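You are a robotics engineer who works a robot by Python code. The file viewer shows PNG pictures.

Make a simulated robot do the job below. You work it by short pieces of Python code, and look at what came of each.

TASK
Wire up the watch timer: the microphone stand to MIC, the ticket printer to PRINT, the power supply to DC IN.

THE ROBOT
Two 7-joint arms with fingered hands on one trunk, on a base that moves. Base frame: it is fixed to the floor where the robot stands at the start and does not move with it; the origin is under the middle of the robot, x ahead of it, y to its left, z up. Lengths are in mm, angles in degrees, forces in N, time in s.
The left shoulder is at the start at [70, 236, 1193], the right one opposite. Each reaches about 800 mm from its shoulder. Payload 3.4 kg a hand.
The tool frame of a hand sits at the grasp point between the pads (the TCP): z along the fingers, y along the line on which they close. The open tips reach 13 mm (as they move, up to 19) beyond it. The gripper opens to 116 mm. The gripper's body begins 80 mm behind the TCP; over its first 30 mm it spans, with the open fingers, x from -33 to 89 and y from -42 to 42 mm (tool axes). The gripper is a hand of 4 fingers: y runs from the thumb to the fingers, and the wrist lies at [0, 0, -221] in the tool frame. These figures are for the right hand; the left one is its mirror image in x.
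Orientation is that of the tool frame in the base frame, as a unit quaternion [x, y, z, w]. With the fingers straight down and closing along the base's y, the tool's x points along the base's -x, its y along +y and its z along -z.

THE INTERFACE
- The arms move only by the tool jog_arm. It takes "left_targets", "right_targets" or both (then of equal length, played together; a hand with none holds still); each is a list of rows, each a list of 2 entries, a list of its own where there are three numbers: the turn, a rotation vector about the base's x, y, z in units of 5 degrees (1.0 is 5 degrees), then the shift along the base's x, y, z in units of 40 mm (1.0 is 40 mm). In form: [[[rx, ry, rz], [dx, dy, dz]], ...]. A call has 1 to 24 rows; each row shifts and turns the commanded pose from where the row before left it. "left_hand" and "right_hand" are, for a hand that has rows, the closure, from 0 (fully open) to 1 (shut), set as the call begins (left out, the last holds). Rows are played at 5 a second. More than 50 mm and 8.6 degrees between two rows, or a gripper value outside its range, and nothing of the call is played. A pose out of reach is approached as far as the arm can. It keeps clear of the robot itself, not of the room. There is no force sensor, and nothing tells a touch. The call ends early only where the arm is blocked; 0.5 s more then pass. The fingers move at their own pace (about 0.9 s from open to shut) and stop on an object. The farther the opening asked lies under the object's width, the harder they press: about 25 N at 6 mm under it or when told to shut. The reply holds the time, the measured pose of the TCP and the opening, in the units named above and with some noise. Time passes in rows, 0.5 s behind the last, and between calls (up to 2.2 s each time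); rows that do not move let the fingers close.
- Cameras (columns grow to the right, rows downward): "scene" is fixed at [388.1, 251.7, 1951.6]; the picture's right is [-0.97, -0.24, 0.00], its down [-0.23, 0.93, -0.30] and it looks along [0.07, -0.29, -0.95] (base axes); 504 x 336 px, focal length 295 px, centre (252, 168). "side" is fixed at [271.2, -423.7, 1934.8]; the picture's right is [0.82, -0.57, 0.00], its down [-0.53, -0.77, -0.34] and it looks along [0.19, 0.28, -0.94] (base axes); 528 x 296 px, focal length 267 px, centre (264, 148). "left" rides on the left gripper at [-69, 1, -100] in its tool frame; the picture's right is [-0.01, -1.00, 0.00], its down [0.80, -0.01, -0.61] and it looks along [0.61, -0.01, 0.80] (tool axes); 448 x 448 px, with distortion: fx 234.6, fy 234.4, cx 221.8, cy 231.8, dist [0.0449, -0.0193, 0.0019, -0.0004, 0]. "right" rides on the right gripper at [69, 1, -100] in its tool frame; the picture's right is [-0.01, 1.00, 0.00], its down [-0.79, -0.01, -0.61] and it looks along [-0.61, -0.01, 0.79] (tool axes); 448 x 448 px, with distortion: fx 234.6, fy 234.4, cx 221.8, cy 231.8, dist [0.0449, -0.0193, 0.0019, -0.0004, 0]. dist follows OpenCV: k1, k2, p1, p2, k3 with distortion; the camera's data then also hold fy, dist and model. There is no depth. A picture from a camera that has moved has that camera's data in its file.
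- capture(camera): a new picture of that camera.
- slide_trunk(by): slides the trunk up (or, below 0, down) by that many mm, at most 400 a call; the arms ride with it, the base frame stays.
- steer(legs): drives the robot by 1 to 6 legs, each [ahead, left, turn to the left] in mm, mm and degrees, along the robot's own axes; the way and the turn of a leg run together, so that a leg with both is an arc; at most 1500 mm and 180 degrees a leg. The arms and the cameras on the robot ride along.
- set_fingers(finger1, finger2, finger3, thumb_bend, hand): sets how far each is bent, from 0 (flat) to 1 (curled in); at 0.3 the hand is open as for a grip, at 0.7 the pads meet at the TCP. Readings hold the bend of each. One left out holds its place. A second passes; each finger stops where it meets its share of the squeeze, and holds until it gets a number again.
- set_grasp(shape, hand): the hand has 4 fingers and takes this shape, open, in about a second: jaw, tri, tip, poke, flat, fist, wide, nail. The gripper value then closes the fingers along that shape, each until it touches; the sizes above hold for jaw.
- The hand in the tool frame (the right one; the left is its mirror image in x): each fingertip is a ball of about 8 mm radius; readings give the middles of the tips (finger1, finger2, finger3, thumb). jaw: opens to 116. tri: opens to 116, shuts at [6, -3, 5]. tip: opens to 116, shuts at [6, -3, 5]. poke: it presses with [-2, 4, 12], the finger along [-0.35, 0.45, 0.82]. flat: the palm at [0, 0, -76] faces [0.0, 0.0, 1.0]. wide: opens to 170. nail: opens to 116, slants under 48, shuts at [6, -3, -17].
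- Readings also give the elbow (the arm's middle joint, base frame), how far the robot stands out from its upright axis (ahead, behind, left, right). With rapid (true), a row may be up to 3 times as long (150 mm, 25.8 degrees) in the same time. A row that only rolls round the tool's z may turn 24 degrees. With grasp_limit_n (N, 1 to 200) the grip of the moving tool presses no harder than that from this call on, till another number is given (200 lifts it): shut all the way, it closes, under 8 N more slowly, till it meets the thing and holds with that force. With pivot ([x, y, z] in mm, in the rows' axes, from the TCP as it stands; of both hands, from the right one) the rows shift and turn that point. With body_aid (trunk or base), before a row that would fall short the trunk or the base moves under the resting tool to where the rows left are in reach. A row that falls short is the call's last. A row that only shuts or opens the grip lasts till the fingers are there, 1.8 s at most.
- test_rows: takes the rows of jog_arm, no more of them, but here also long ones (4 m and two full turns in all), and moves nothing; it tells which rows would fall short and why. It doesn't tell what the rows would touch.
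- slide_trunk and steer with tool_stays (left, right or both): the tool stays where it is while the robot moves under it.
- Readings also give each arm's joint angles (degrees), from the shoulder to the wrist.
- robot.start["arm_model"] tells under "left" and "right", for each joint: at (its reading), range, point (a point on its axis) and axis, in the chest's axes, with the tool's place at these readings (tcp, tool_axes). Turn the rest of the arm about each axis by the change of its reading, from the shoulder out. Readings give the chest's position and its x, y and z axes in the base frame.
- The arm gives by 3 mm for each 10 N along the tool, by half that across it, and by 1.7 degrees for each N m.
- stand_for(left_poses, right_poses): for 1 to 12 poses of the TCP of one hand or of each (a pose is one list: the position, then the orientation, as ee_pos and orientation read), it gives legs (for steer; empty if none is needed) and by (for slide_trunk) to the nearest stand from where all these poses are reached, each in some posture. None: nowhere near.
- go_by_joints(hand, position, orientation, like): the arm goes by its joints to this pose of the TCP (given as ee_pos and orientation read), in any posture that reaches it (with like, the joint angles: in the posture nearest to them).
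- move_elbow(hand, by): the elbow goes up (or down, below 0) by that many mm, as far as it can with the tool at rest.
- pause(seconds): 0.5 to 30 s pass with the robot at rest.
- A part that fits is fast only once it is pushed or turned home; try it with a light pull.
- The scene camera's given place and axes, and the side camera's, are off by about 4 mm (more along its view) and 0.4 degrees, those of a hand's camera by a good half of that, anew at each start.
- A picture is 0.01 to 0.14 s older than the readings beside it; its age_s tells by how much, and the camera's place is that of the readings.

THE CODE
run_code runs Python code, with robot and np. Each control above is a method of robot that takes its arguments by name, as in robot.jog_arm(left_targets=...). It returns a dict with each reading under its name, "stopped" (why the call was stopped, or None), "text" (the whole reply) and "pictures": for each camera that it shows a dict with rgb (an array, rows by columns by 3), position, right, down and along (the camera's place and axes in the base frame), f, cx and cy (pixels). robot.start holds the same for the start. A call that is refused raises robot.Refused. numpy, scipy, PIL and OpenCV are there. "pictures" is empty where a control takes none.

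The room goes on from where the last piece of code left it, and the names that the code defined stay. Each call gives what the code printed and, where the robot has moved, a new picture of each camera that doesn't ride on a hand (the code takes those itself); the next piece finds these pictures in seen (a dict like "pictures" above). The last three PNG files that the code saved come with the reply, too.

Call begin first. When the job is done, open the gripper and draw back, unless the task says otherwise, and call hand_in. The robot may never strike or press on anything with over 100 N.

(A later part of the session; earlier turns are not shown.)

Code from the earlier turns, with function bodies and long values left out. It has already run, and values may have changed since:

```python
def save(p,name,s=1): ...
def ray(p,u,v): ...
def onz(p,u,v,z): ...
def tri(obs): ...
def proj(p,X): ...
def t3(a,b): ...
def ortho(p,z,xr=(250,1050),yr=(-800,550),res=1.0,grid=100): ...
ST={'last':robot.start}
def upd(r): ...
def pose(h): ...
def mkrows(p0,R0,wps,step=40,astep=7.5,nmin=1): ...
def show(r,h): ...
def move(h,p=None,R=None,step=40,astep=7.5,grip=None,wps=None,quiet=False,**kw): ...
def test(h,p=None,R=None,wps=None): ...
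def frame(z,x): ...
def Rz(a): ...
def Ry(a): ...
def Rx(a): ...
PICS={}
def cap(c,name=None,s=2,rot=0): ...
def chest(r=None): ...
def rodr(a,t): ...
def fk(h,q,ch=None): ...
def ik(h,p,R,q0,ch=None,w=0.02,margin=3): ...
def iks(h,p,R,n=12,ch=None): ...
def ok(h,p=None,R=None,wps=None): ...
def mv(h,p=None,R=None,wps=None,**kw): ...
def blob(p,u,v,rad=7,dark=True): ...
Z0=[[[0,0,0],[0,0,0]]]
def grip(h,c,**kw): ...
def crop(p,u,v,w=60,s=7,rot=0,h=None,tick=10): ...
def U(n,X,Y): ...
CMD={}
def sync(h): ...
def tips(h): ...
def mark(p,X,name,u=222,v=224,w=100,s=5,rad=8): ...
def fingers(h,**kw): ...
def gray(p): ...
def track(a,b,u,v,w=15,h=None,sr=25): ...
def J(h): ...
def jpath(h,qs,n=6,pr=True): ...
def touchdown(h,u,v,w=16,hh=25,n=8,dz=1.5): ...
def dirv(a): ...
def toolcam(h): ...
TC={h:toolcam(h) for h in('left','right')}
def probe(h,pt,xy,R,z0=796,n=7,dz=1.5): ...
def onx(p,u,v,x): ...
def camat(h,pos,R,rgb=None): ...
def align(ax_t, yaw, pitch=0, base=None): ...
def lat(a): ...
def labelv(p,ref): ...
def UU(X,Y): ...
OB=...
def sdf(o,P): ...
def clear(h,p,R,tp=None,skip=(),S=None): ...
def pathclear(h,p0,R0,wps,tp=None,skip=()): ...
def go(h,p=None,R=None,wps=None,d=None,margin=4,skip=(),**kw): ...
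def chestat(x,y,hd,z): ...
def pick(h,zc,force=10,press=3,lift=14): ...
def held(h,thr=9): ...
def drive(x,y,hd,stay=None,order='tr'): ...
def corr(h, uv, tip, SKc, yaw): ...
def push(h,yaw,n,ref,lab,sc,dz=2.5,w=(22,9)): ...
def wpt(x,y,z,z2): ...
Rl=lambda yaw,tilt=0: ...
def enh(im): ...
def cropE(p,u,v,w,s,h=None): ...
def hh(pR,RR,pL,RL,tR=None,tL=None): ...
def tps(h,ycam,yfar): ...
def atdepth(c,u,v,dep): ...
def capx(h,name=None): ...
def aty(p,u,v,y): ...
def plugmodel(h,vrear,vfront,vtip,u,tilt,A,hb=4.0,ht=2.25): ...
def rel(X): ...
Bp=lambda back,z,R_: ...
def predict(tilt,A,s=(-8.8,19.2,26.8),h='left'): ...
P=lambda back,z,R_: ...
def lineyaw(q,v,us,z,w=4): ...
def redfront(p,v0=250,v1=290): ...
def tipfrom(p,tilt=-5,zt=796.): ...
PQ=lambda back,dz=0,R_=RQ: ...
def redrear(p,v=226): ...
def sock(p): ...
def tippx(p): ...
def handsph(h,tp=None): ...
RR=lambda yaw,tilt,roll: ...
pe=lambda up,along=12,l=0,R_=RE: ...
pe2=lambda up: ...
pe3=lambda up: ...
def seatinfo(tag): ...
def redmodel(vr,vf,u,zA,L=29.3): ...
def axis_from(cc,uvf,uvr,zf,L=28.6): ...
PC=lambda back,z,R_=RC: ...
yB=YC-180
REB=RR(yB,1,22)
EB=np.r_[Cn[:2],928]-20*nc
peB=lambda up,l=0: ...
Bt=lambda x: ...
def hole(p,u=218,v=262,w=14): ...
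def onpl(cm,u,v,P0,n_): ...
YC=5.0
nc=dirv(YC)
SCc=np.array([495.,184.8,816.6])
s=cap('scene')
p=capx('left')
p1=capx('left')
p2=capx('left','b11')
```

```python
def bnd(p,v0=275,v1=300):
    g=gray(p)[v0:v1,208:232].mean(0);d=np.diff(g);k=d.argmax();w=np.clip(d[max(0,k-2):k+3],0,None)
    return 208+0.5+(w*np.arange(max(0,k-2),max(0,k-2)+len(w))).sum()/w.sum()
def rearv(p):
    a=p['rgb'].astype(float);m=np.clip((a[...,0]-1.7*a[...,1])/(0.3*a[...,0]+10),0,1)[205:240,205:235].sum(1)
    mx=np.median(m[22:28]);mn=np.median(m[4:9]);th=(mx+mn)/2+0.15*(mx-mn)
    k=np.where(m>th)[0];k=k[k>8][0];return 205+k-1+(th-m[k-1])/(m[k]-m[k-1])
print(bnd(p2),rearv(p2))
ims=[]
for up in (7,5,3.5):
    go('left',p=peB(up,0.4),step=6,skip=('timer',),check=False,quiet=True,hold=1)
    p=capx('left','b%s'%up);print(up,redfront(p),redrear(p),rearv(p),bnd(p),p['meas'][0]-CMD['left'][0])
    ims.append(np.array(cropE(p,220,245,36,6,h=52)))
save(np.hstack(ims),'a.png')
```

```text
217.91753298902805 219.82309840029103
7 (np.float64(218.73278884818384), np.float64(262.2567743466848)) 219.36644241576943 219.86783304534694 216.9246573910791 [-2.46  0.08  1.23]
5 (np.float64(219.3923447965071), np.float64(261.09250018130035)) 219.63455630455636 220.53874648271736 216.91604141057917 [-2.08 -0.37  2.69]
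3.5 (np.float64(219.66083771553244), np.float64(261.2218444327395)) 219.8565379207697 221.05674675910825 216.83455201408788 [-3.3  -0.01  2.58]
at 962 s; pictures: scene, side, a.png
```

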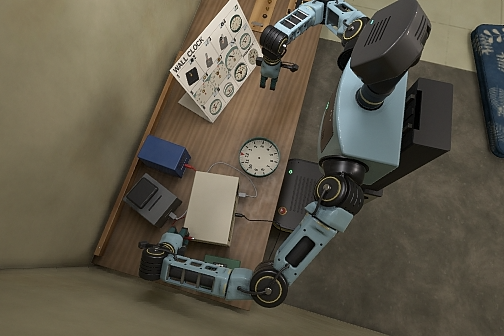

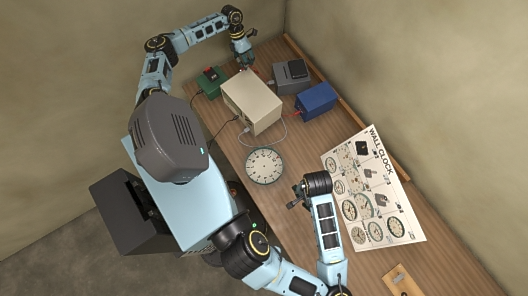

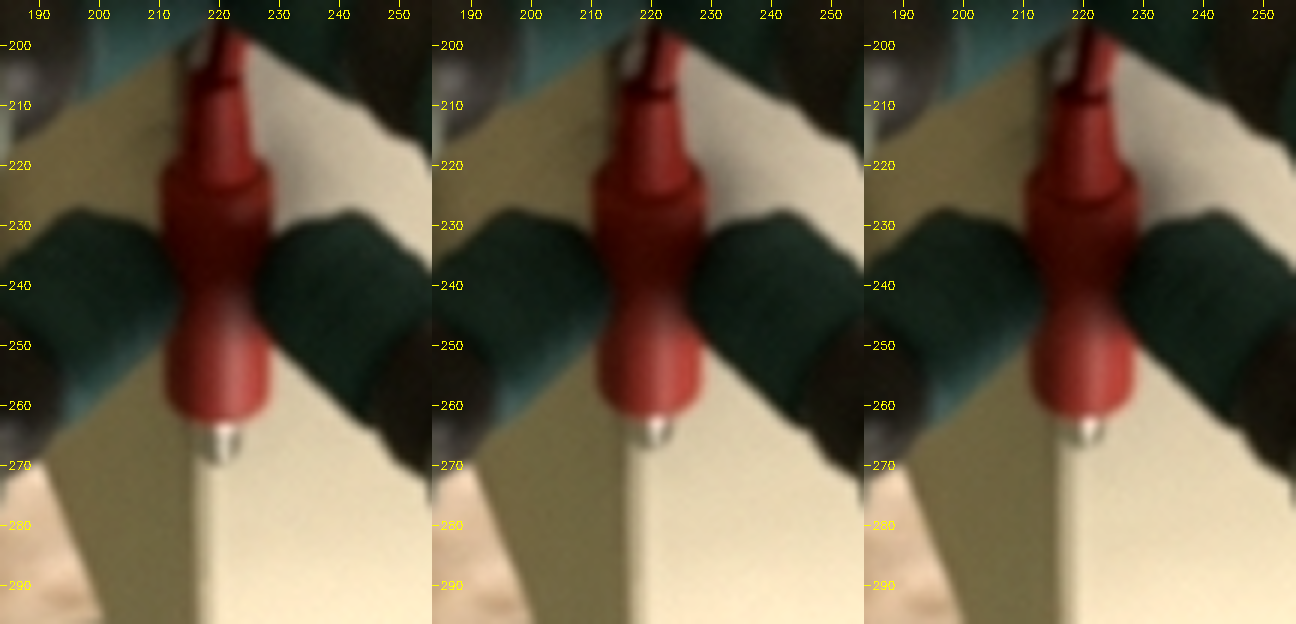

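```python
ims=[]
for up in (2.8,2.0,1.3):
    go('left',p=peB(up,0.0),step=6,skip=('timer',),check=False,quiet=True,hold=1)
    p=capx('left','b%s'%up);print(up,redfront(p),redrear(p),rearv(p),bnd(p),p['meas'][0]-CMD['left'][0],ST['last']['left_finger_gap'])
    ims.append(np.array(cropE(p,220,245,36,6,h=52)))
save(np.hstack(ims),'a.png')
```

```text
2.8 (np.float64(219.64785085989746), np.float64(261.5441635142488)) 219.9775572073748 221.31746917615317 216.69696260183096 [-3.28 -0.32  3.18] 1.7
2.0 (np.float64(220.05857854354463), np.float64(261.7184445871534)) 220.17806875871253 221.35547802633008 216.2254576446435 [-2.49 -0.02  3.52] 1.9
1.3 (np.float64(220.21841993333445), np.float64(262.1608699855442)) 220.4760705886572 221.57727295438679 216.8476104138138 [-2.4   0.25  3.67] 2.0
at 963 s; pictures: scene, side, a.png
```

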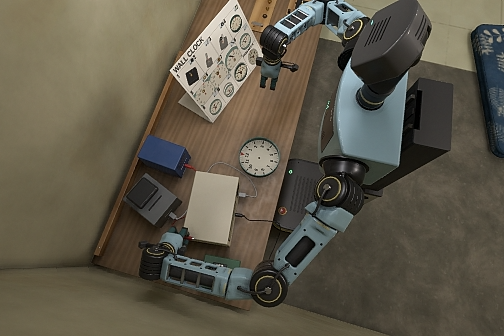

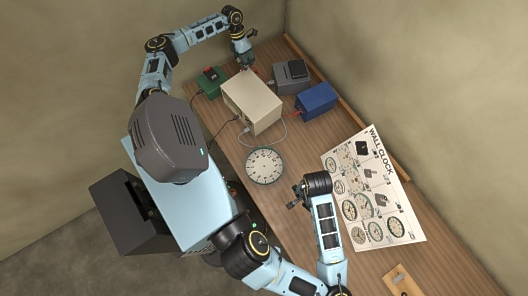

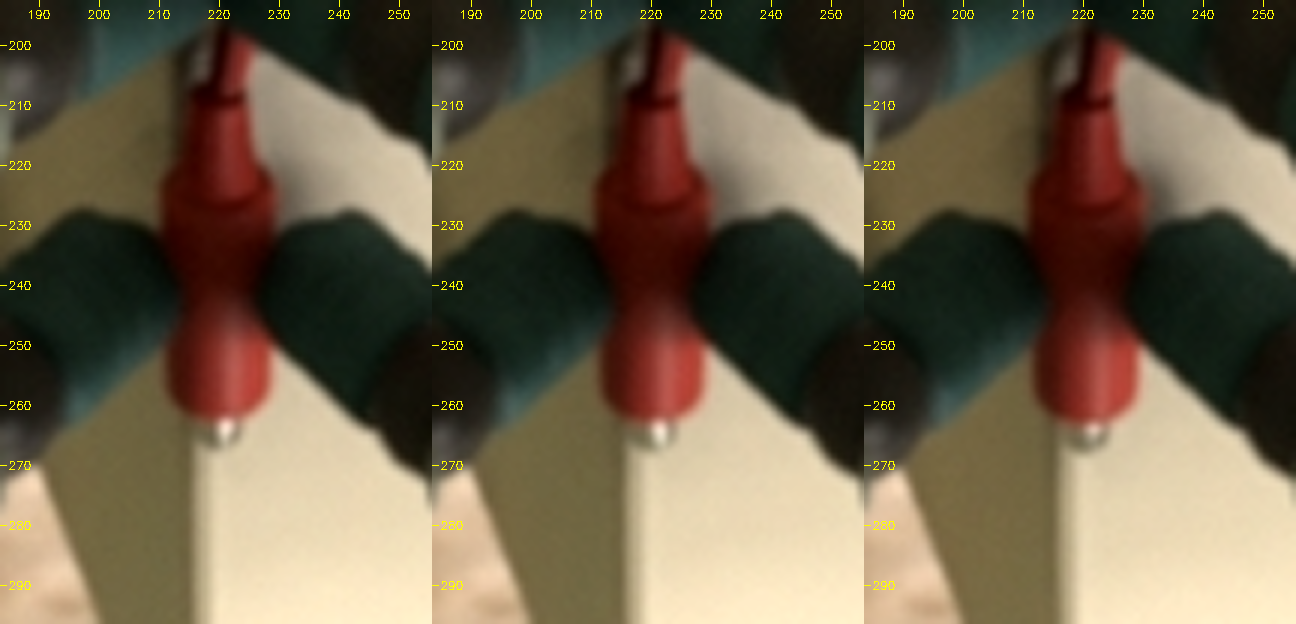

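```python
go('left',p=peB(1.2,-0.5),step=6,skip=('timer',),check=False,quiet=True,hold=1)
p=capx('left','bpre');print(redfront(p),redrear(p),rearv(p),bnd(p),p['meas'][0]-CMD['left'][0],ST['last']['left_finger_gap'])
ims=[np.array(cropE(p,220,245,36,6,h=52))]
upd(robot.jog_arm(left_targets=Z0*3,left_hand=1.0,grasp_limit_n=1))
p=capx('left','bpost');print(redfront(p),redrear(p),rearv(p),bnd(p),p['meas'][0]-CMD['left'][0],ST['last']['left_finger_gap'],ST['last']['left_fingertips'])
ims.append(np.array(cropE(p,220,245,36,6,h=52)))
save(np.hstack(ims),'a.png')
```

```text
(np.float64(220.95799592052313), np.float64(263.33760591826166)) 221.15883470848564 222.36839523995252 216.12188759497676 [-1.77 -0.78  3.45] 1.9
(np.float64(222.3049757640906), np.float64(264.99084386843793)) 222.4651555040364 223.52192611015082 216.20368135559195 [-1.87 -1.98  1.75] 1.0 [[-19.2, 7.2, 4.8], [19.1, 11.3, 4.9], [18.8, -15.2, 4.9], [-19.2, -7.7, 3.6]]
at 965 s; pictures: scene, side, a.png
```

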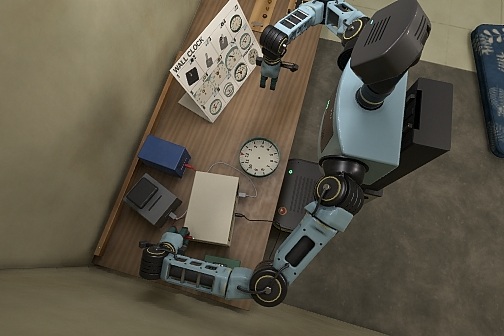

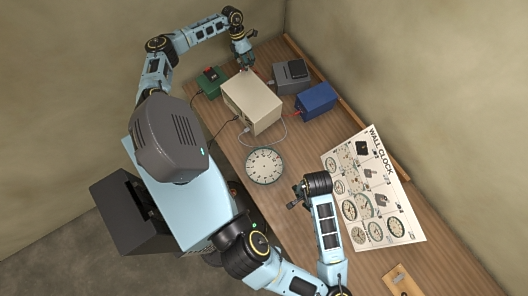

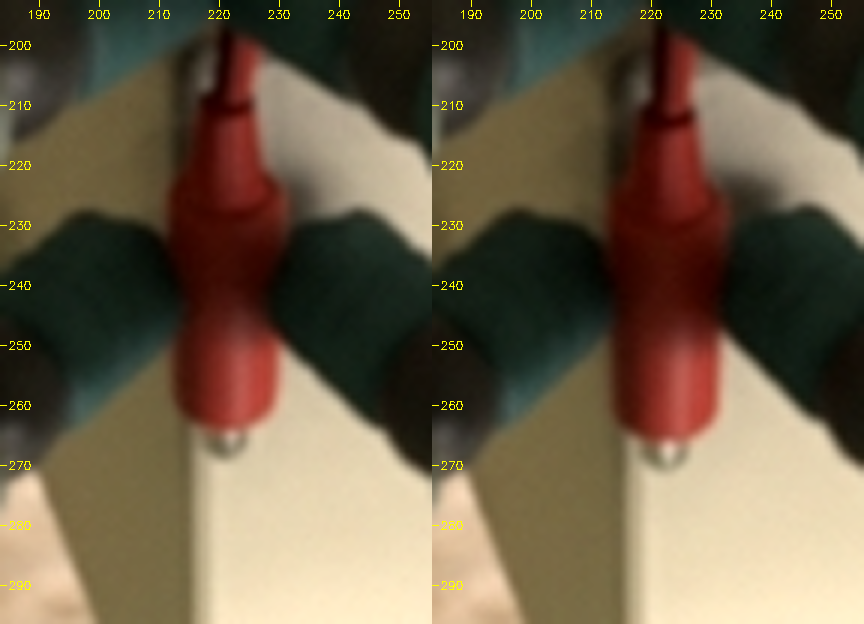

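```python
def st(tag):
    p=capx('left',tag);print(tag,np.round(redfront(p),1),round(redrear(p),1),round(rearv(p),1),round(bnd(p),1),p['meas'][0]-CMD['left'][0],ST['last']['left_fingertips']);return np.array(cropE(p,220,245,36,6,h=52))
go('left',p=peB(1.3,0.5),step=6,skip=('timer',),check=False,quiet=True,hold=1)
ims=[st('b_c')]
upd(robot.jog_arm(left_targets=Z0*3,left_hand=1.0,grasp_limit_n=4))
ims.append(st('b_4'))
save(np.hstack(ims),'a.png')
```

```text
b_c [220.5 265.3] 221.2 223.6 216.0 [-1.84 -1.39  1.58] [[-19.2, 7.2, 4.8], [19.5, 12.0, 5.0], [19.0, -13.2, 5.2], [-19.2, -7.7, 3.6]]
b_4 [220.4 265.6] 221.2 224.2 216.0 [-1.74 -1.39  1.38] [[-18.8, 6.4, 4.2], [19.3, 11.6, 4.9], [19.0, -13.2, 5.2], [-18.6, -6.1, 3.3]]
at 967 s; pictures: scene, side, a.png
```

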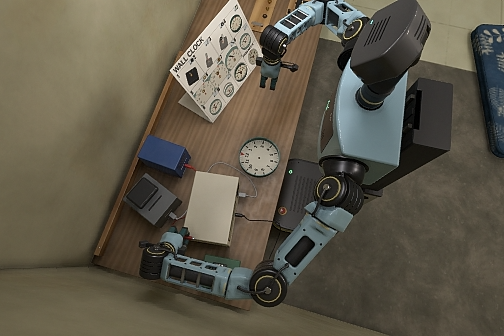

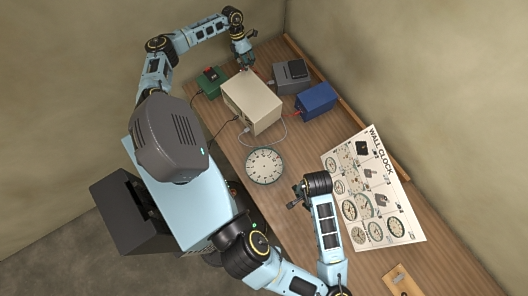

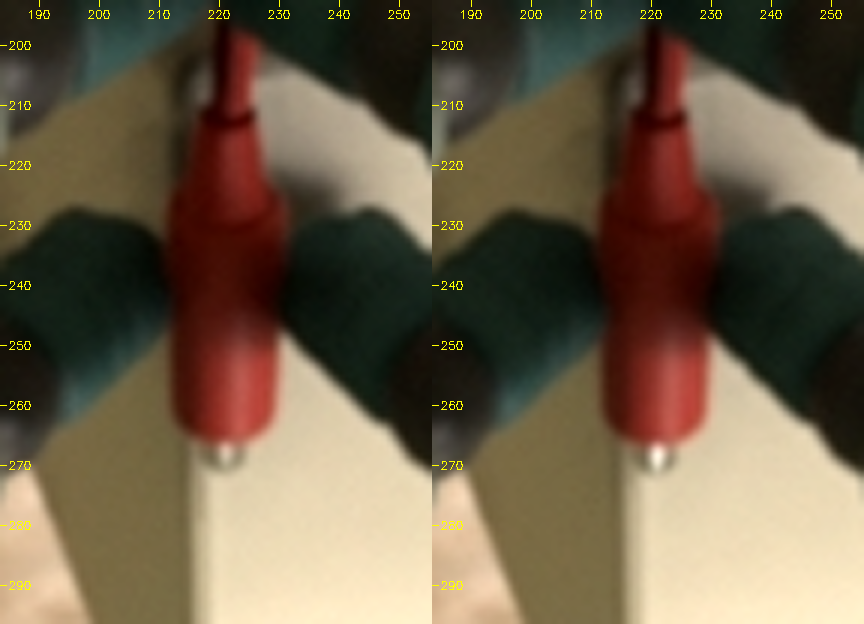

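```python
go('left',p=peB(1.6,0.6),step=6,skip=('timer',),check=False,quiet=True,hold=0)
upd(robot.jog_arm(left_targets=Z0*3,left_hand=1.0,grasp_limit_n=12))
ims=[st('b_12')]
go('left',p=peB(12,0.6),step=5,skip=('timer',),check=False,quiet=True,hold=1)
ims.append(st('b_up'))
upd(robot.pause(seconds=1.0))
ims.append(st('b_up2'))
save(np.hstack(ims),'a.png')
save(PICS['b_up2'],'b.png',2)
```

```text
b_12 [220.3 265.7] 221.0 224.2 216.1 [-1.74 -1.41  0.87] [[-19.1, 5.1, 3.8], [19.3, 9.9, 4.2], [19.4, -12.1, 5.2], [-18.7, -5.0, 2.5]]
b_up [220.1 265.6] 220.4 224.2 215.9 [-0.71 -1.71  0.72] [[-19.1, 5.1, 3.8], [19.3, 9.9, 4.2], [19.4, -12.1, 5.2], [-18.4, -4.9, 4.4]]
b_up2 [220.1 265.6] 220.3 224.2 216.1 [-1.21 -0.81  1.02] [[-19.1, 5.1, 3.8], [19.3, 9.9, 4.2], [19.4, -12.1, 5.2], [-18.4, -4.9, 4.4]]
at 970 s; pictures: scene, side, a.png, b.png
```

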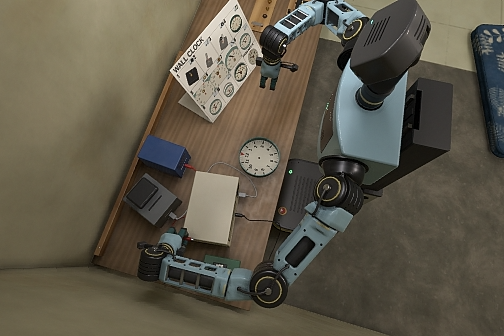

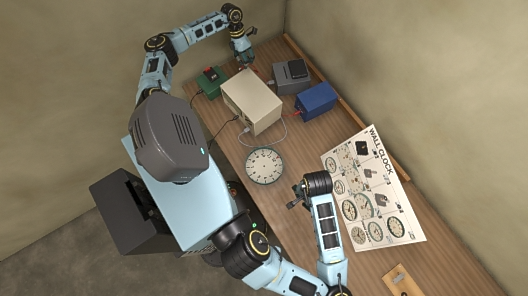

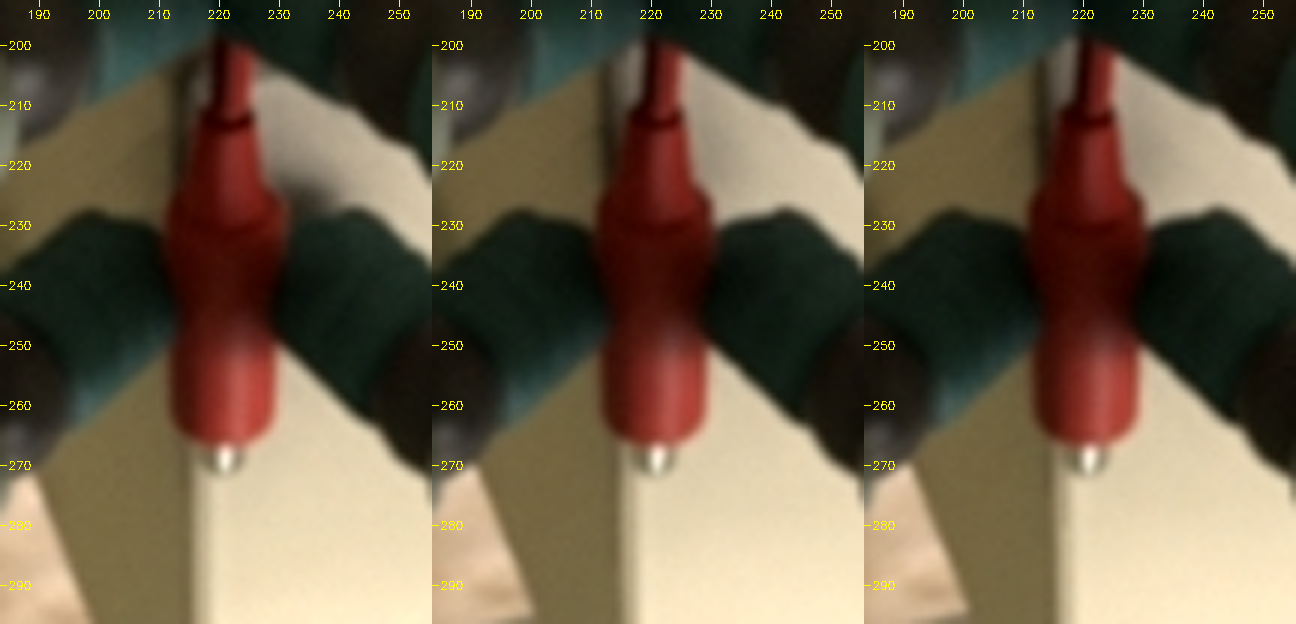

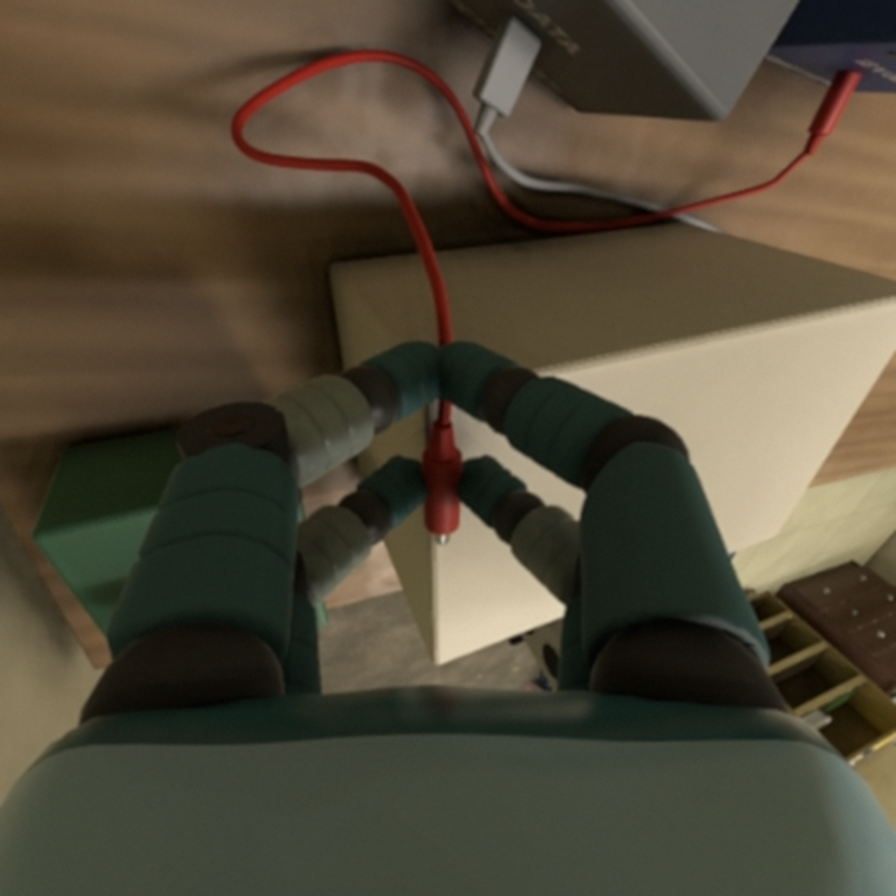

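```python
go('left',wps=[([625,252,958],Rl(-172,0)),([590,240,958],Rl(-135,0))],step=18,astep=5,skip=())
p=capx('left');print(redfront(p),rearv(p))
go('left',wps=[([550,225,958],Rl(-95,0))],step=18,astep=5,skip=())
p1=capx('left');print(redfront(p1),rearv(p1))
save(np.hstack([p['rgb'],p1['rgb']]),'a.png',1.6)
s=cap('scene');save(np.array(crop(s,215,215,70,6)),'s.png')
```

```text
left t 972.7 cmd [590. 240. 958.] meas-cmd [-1.2 -1.  -0.7] rot [-0.28  0.38 -0.08] gap 1.7 J [  44.   77.  -50.  100. -100.   87.  -25.] elb [ 293.  317. 1203.]
(np.float64(220.85886051766784), np.float64(266.08115280152833)) 224.84722749168154
left t 974.9 cmd [550. 225. 958.] meas-cmd [-1.9 -1.   0.6] rot [-0.08 -0.08 -0.11] gap 1.7 J [ 38.  86. -50. 112. -98.  81.  21.] elb [ 266.  330. 1229.]
(np.float64(220.2194375435276), np.float64(266.2273176405806)) 224.80662836329574
at 975 s; pictures: scene, side, a.png, s.png
```

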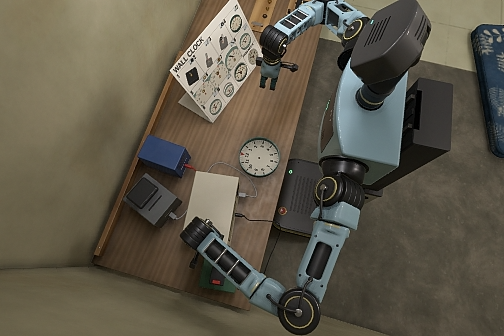

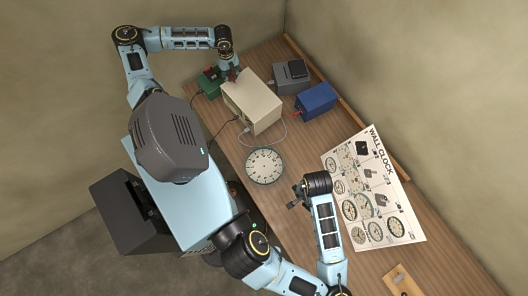

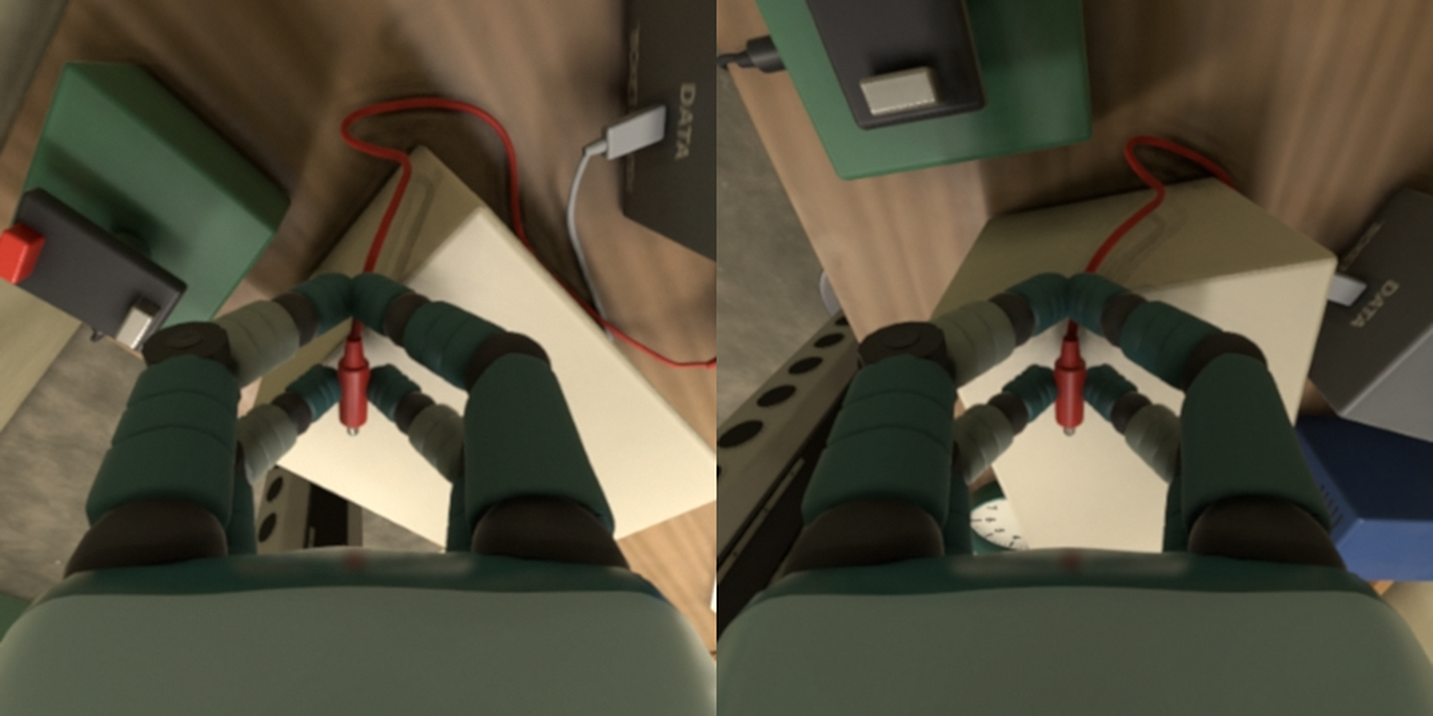

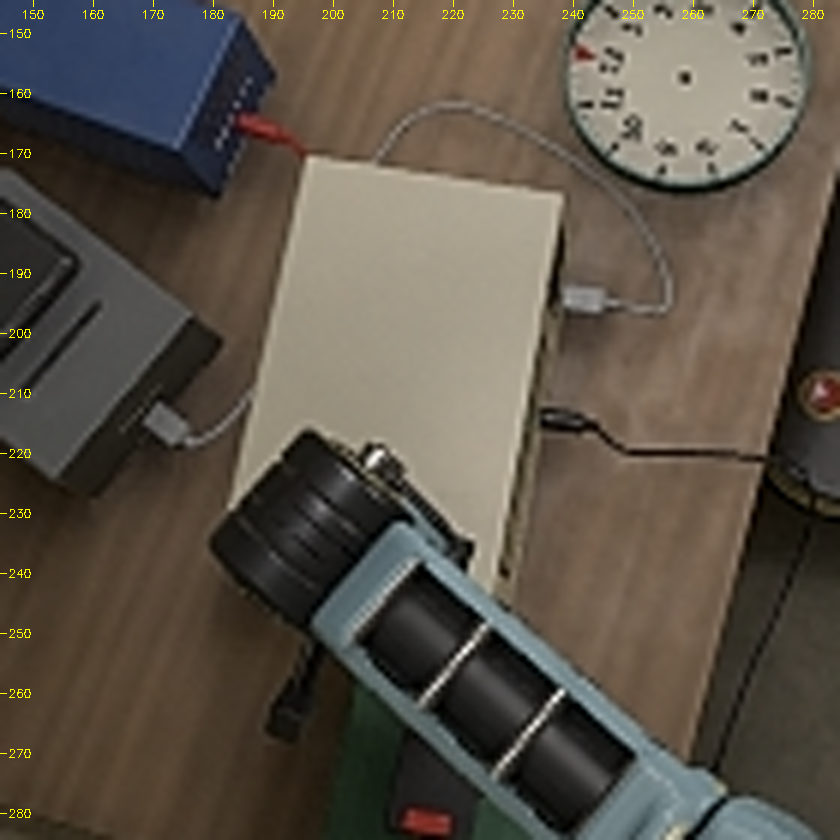

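```python
go('left',wps=[([505,225,956],Rl(-60,0)),([465,225,950],Rl(-30,1))],step=16,astep=5)
p=capx('left');print(redfront(p),rearv(p))
go('left',wps=[([443,218,930],Rl(-10,1.5)),([440,205,885],Rl(0,1.5))],step=16,astep=5)
p1=capx('left');print(redfront(p1),rearv(p1))
save(np.hstack([p['rgb'],p1['rgb']]),'a.png',1.6)
s=cap('side');save(np.array(crop(s,240,105,55,8)),'s.png')
```

```text
left t 978.5 cmd [465. 225. 950.] meas-cmd [-1.9 -1.6  0.6] rot [ 0.01 -0.07  0.09] gap 1.7 J [ 34. 107. -57. 130. -93.  63.  88.] elb [ 203.  327. 1308.]
(np.float64(219.89792955911244), np.float64(267.0446845855631)) 224.5545261290803
left t 982.1 cmd [440. 205. 885.] meas-cmd [-1.7 -0.3 -0.6] rot [0.11 0.01 0.  ] gap 1.7 J [  28.  102.  -65.  131. -109.   54.  128.] elb [ 221.  330. 1284.]
(np.float64(219.39065194905754), np.float64(268.5223223520209)) 224.0857543089045
at 982 s; pictures: scene, side, a.png, s.png
```

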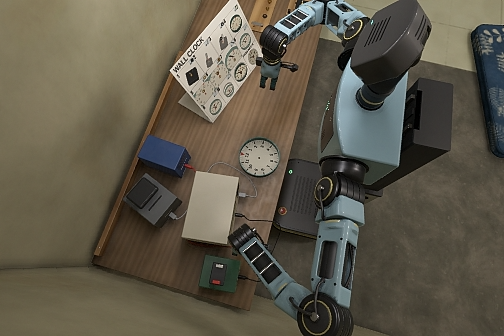

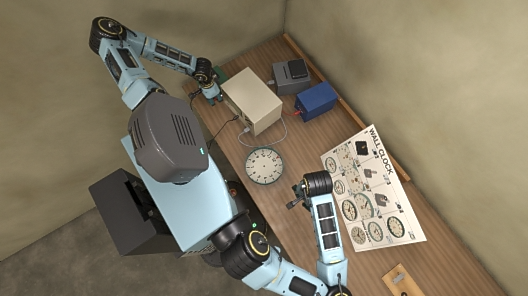

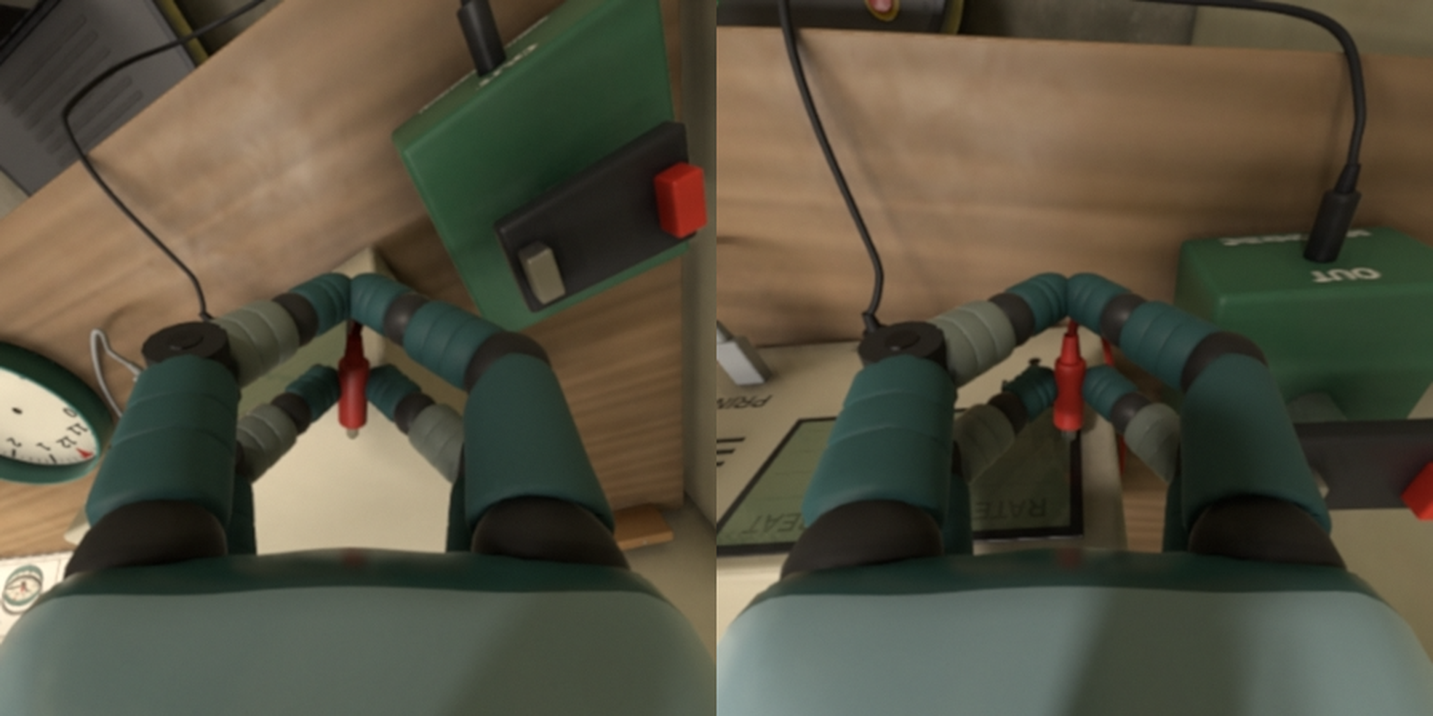

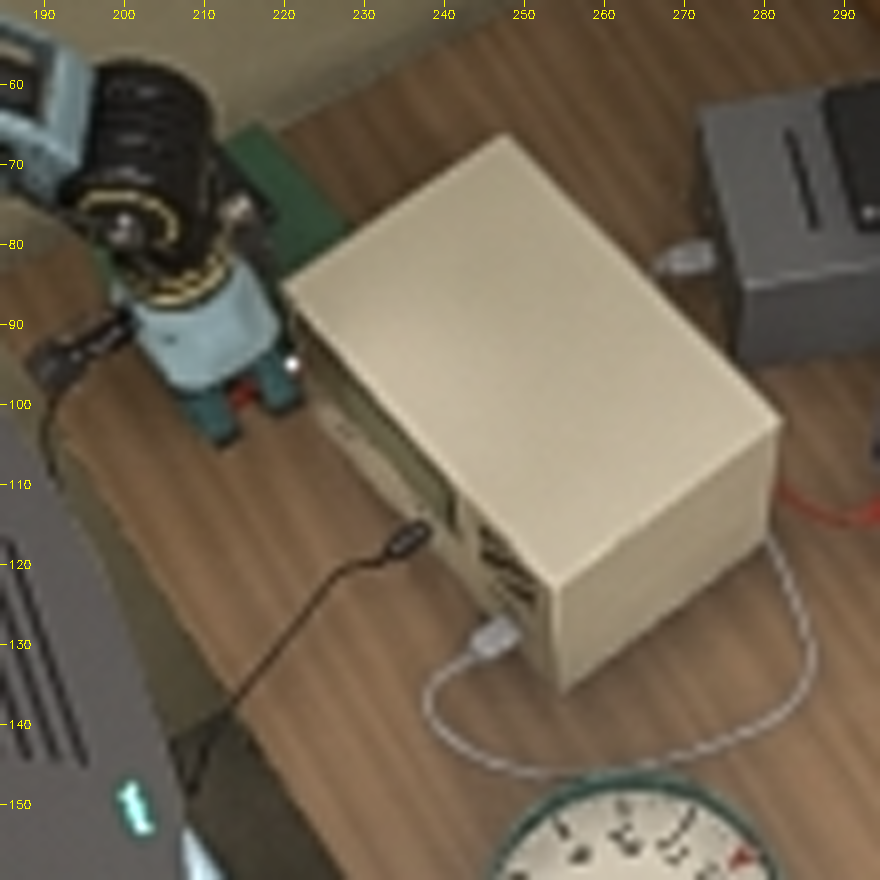

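```python
go('left',wps=[([443,192,850],Rl(5,1.5))],step=12,astep=4,hold=1)
p=capx('left','d0');print(redfront(p),rearv(p))
save(np.hstack([np.array(cropE(q,220,240,40,7,h=56)) for q in (PICS['b_up2'],p1,p)]),'a.png')
save(p,'b.png',2)
```

```text
left t 983.3 cmd [443. 192. 850.] meas-cmd [-0.4  0.6  1.4] rot [-0.06  0.01 -0.07] gap 1.7 J [  26.   95.  -67.  128. -116.   54.  137.] elb [ 234.  336. 1254.]
(np.float64(219.39522070249484), np.float64(268.57448488685395)) 223.67468386794962
at 983 s; pictures: scene, side, a.png, b.png
```

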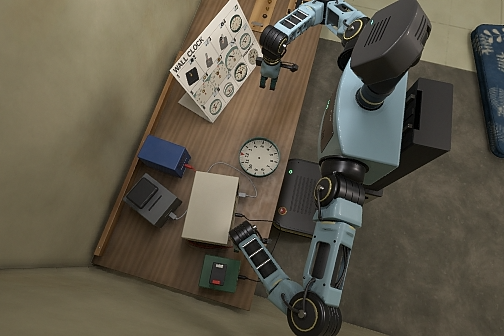

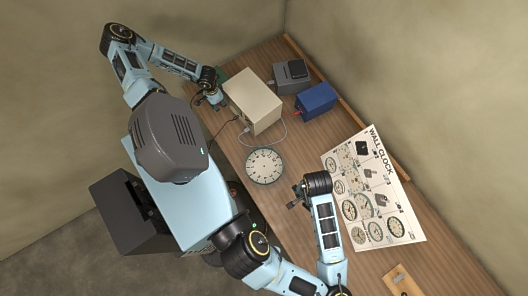

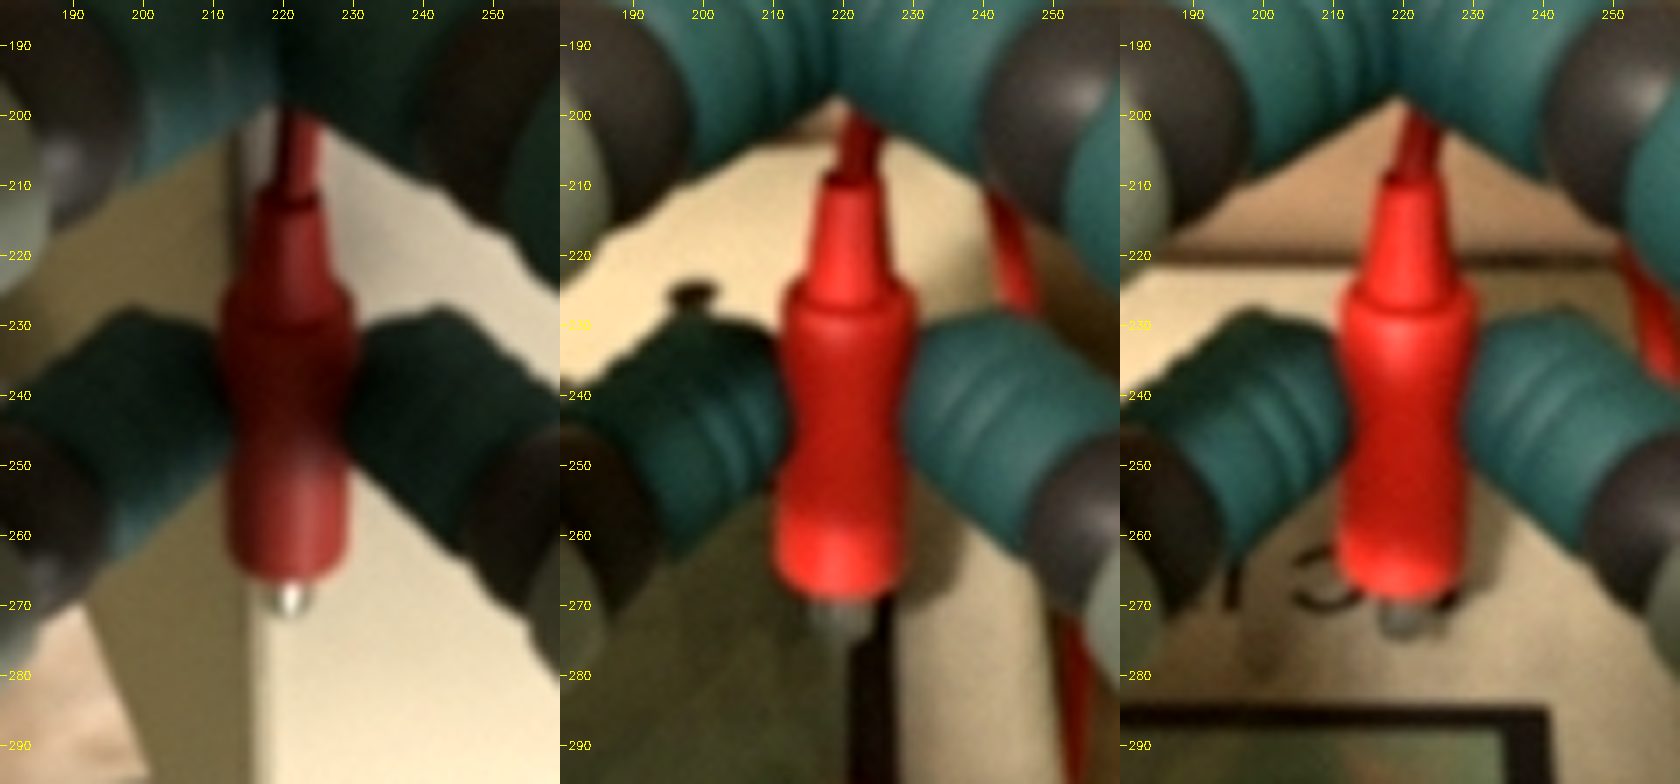

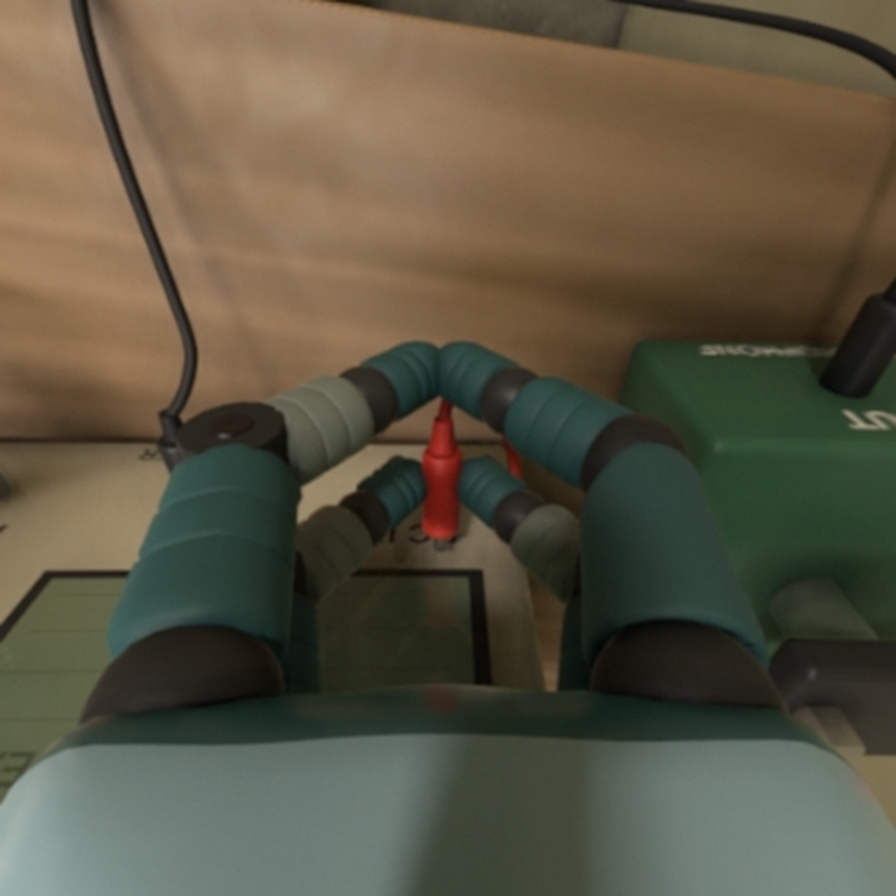

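```python
tipD=np.array([42.0,0,2.4]);RC=Rl(YC,-0.5)
pc=lambda back,l=0,up=0,R=None:SCc-nc*back+lat(YC)*l+np.array([0,0,up])-(R or RC).apply(tipD)
print(SCc,nc,lat(YC),pc(8))
go('left',wps=[(pc(10,0,15),RC),(pc(10,0,-2),RC)],step=10,hold=1,skip=('timer',))
p=capx('left','d1');print(redfront(p),rearv(p),p['meas'][0]-CMD['left'][0])
print('pred hole',proj(camat('left',*CMD['left']),[SCc]),'tip',proj(TC['left'],[tipD]))
save(np.array(cropE(p,220,265,45,9,h=55)),'a.png')
```

```text
[495.  184.8 816.6] [1.   0.09 0.  ] [-0.09  1.    0.  ] [445.21 180.44 819.37]
left t 985.0 cmd [443.22 180.27 817.37] meas-cmd [-1.62 -1.07  0.33] rot [ 0.02 -0.04  0.04] gap 1.7 J [  24.   87.  -68.  123. -119.   56.  139.] elb [ 249.  329. 1219.]
(np.float64(219.59885873685766), np.float64(268.2058194588738)) 223.4114814326818 [-1.62 -1.07  0.33]
pred hole [[219.38 285.16]] tip [[219.43 272.55]]
at 985 s; pictures: scene, side, a.png
```

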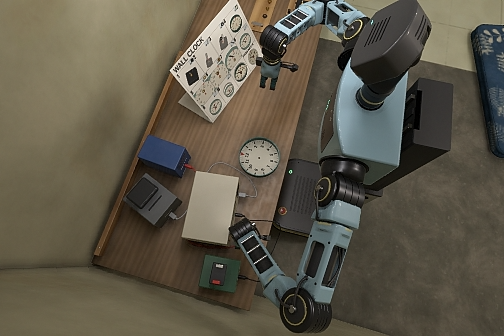

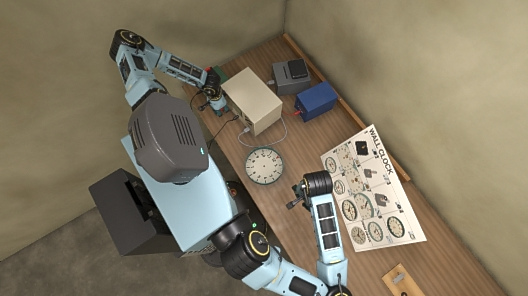

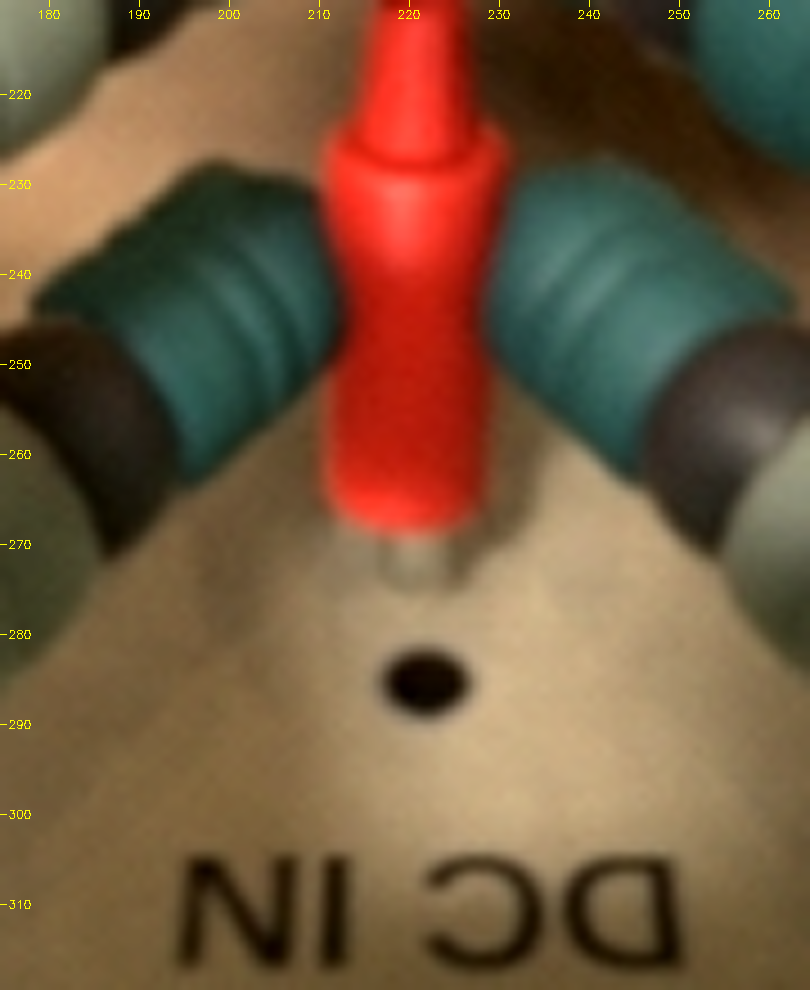

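```python
def lab(p,ref,uv=(222,310)):
    return track(ref,p,uv[0],uv[1],28,9,22)
h1=hole(PICS['d1'],222,285,8);print(h1)
ims=[]
for b in (5,2.5):
    go('left',p=pc(b,1.0,0.0),step=5,hold=1,skip=('timer',),check=False,quiet=True)
    p=capx('left','d_%s'%b);print(b,np.round(redfront(p),2),round(rearv(p),2),p['meas'][0]-CMD['left'][0],lab(p,PICS['d1']),'pred',proj(camat('left',*CMD['left']),[SCc]))
    ims.append(np.array(cropE(p,220,275,30,10,h=42)))
save(np.hstack(ims),'a.png')
```

```text
[221.7  285.47]
5 [219.62 268.16] 223.34 [-1.81 -1.   -0.57] (array([-2.01, -7.36]), np.float32(0.90569234)) pred [[217.91 277.78]]
2.5 [220.13 269.06] 223.03 [-1.4  -0.92  0.63] (array([ -1.4 , -10.31]), np.float32(0.83058053)) pred [[217.9  275.19]]
at 986 s; pictures: scene, side, a.png
```

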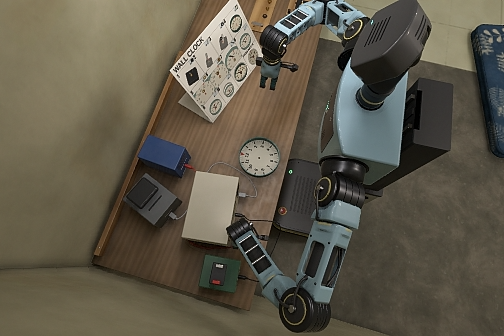

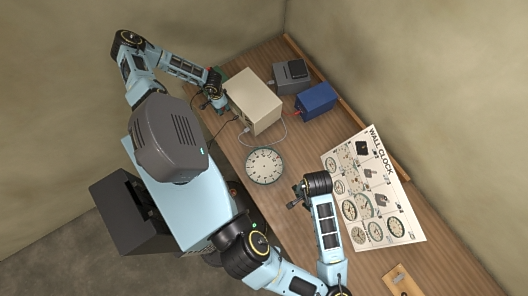

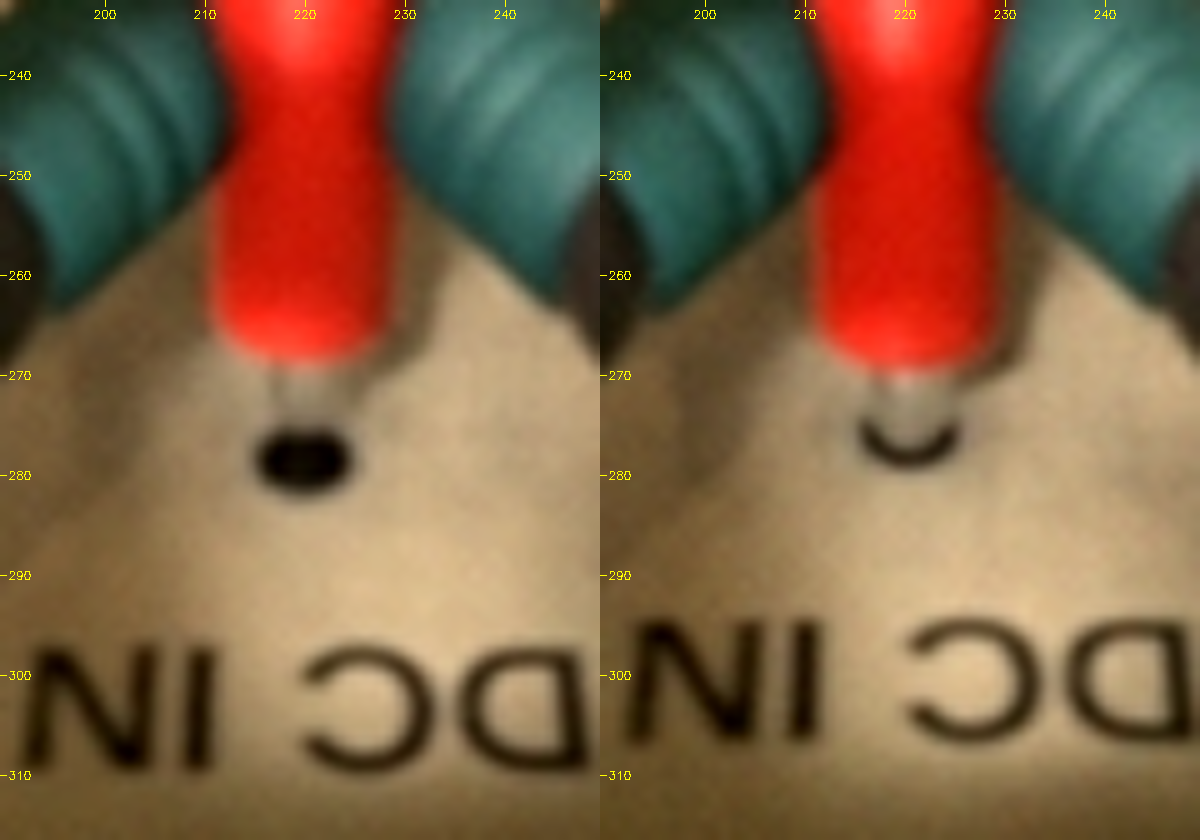

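```python
REF=PICS['d_5']
def stp(b,l,up,tag=None,R=None):
    go('left',p=pc(b,l,up,R),R=R or RC,step=4,hold=1,skip=('timer',),check=False,quiet=True)
    p=capx('left',tag);d,c=track(REF,p,220,303,26,8,22)
    print((b,l,up),'front',np.round(redfront(p),2),'rear',round(redrear(p),2),round(rearv(p),2),'meas',p['meas'][0]-CMD['left'][0],'hole',np.round(d+[219.8,278.2],2),round(float(c),2),'pred',np.round(proj(camat('left',*CMD['left']),[SCc])[0],1))
    return np.array(cropE(p,220,255,26,8,h=56))
ims=[np.array(cropE(PICS['d_2.5'],220,255,26,8,h=56)),stp(1.2,1.0,0.5,'e1')]
save(np.hstack(ims),'a.png')
```

```text
(1.2, 1.0, 0.5) front [220.15 268.82] rear 220.74 222.83 meas [-3.9  -0.83  0.73] hole [220.58 273.9 ] 0.95 pred [217.9 273.2]
at 987 s; pictures: scene, side, a.png
```

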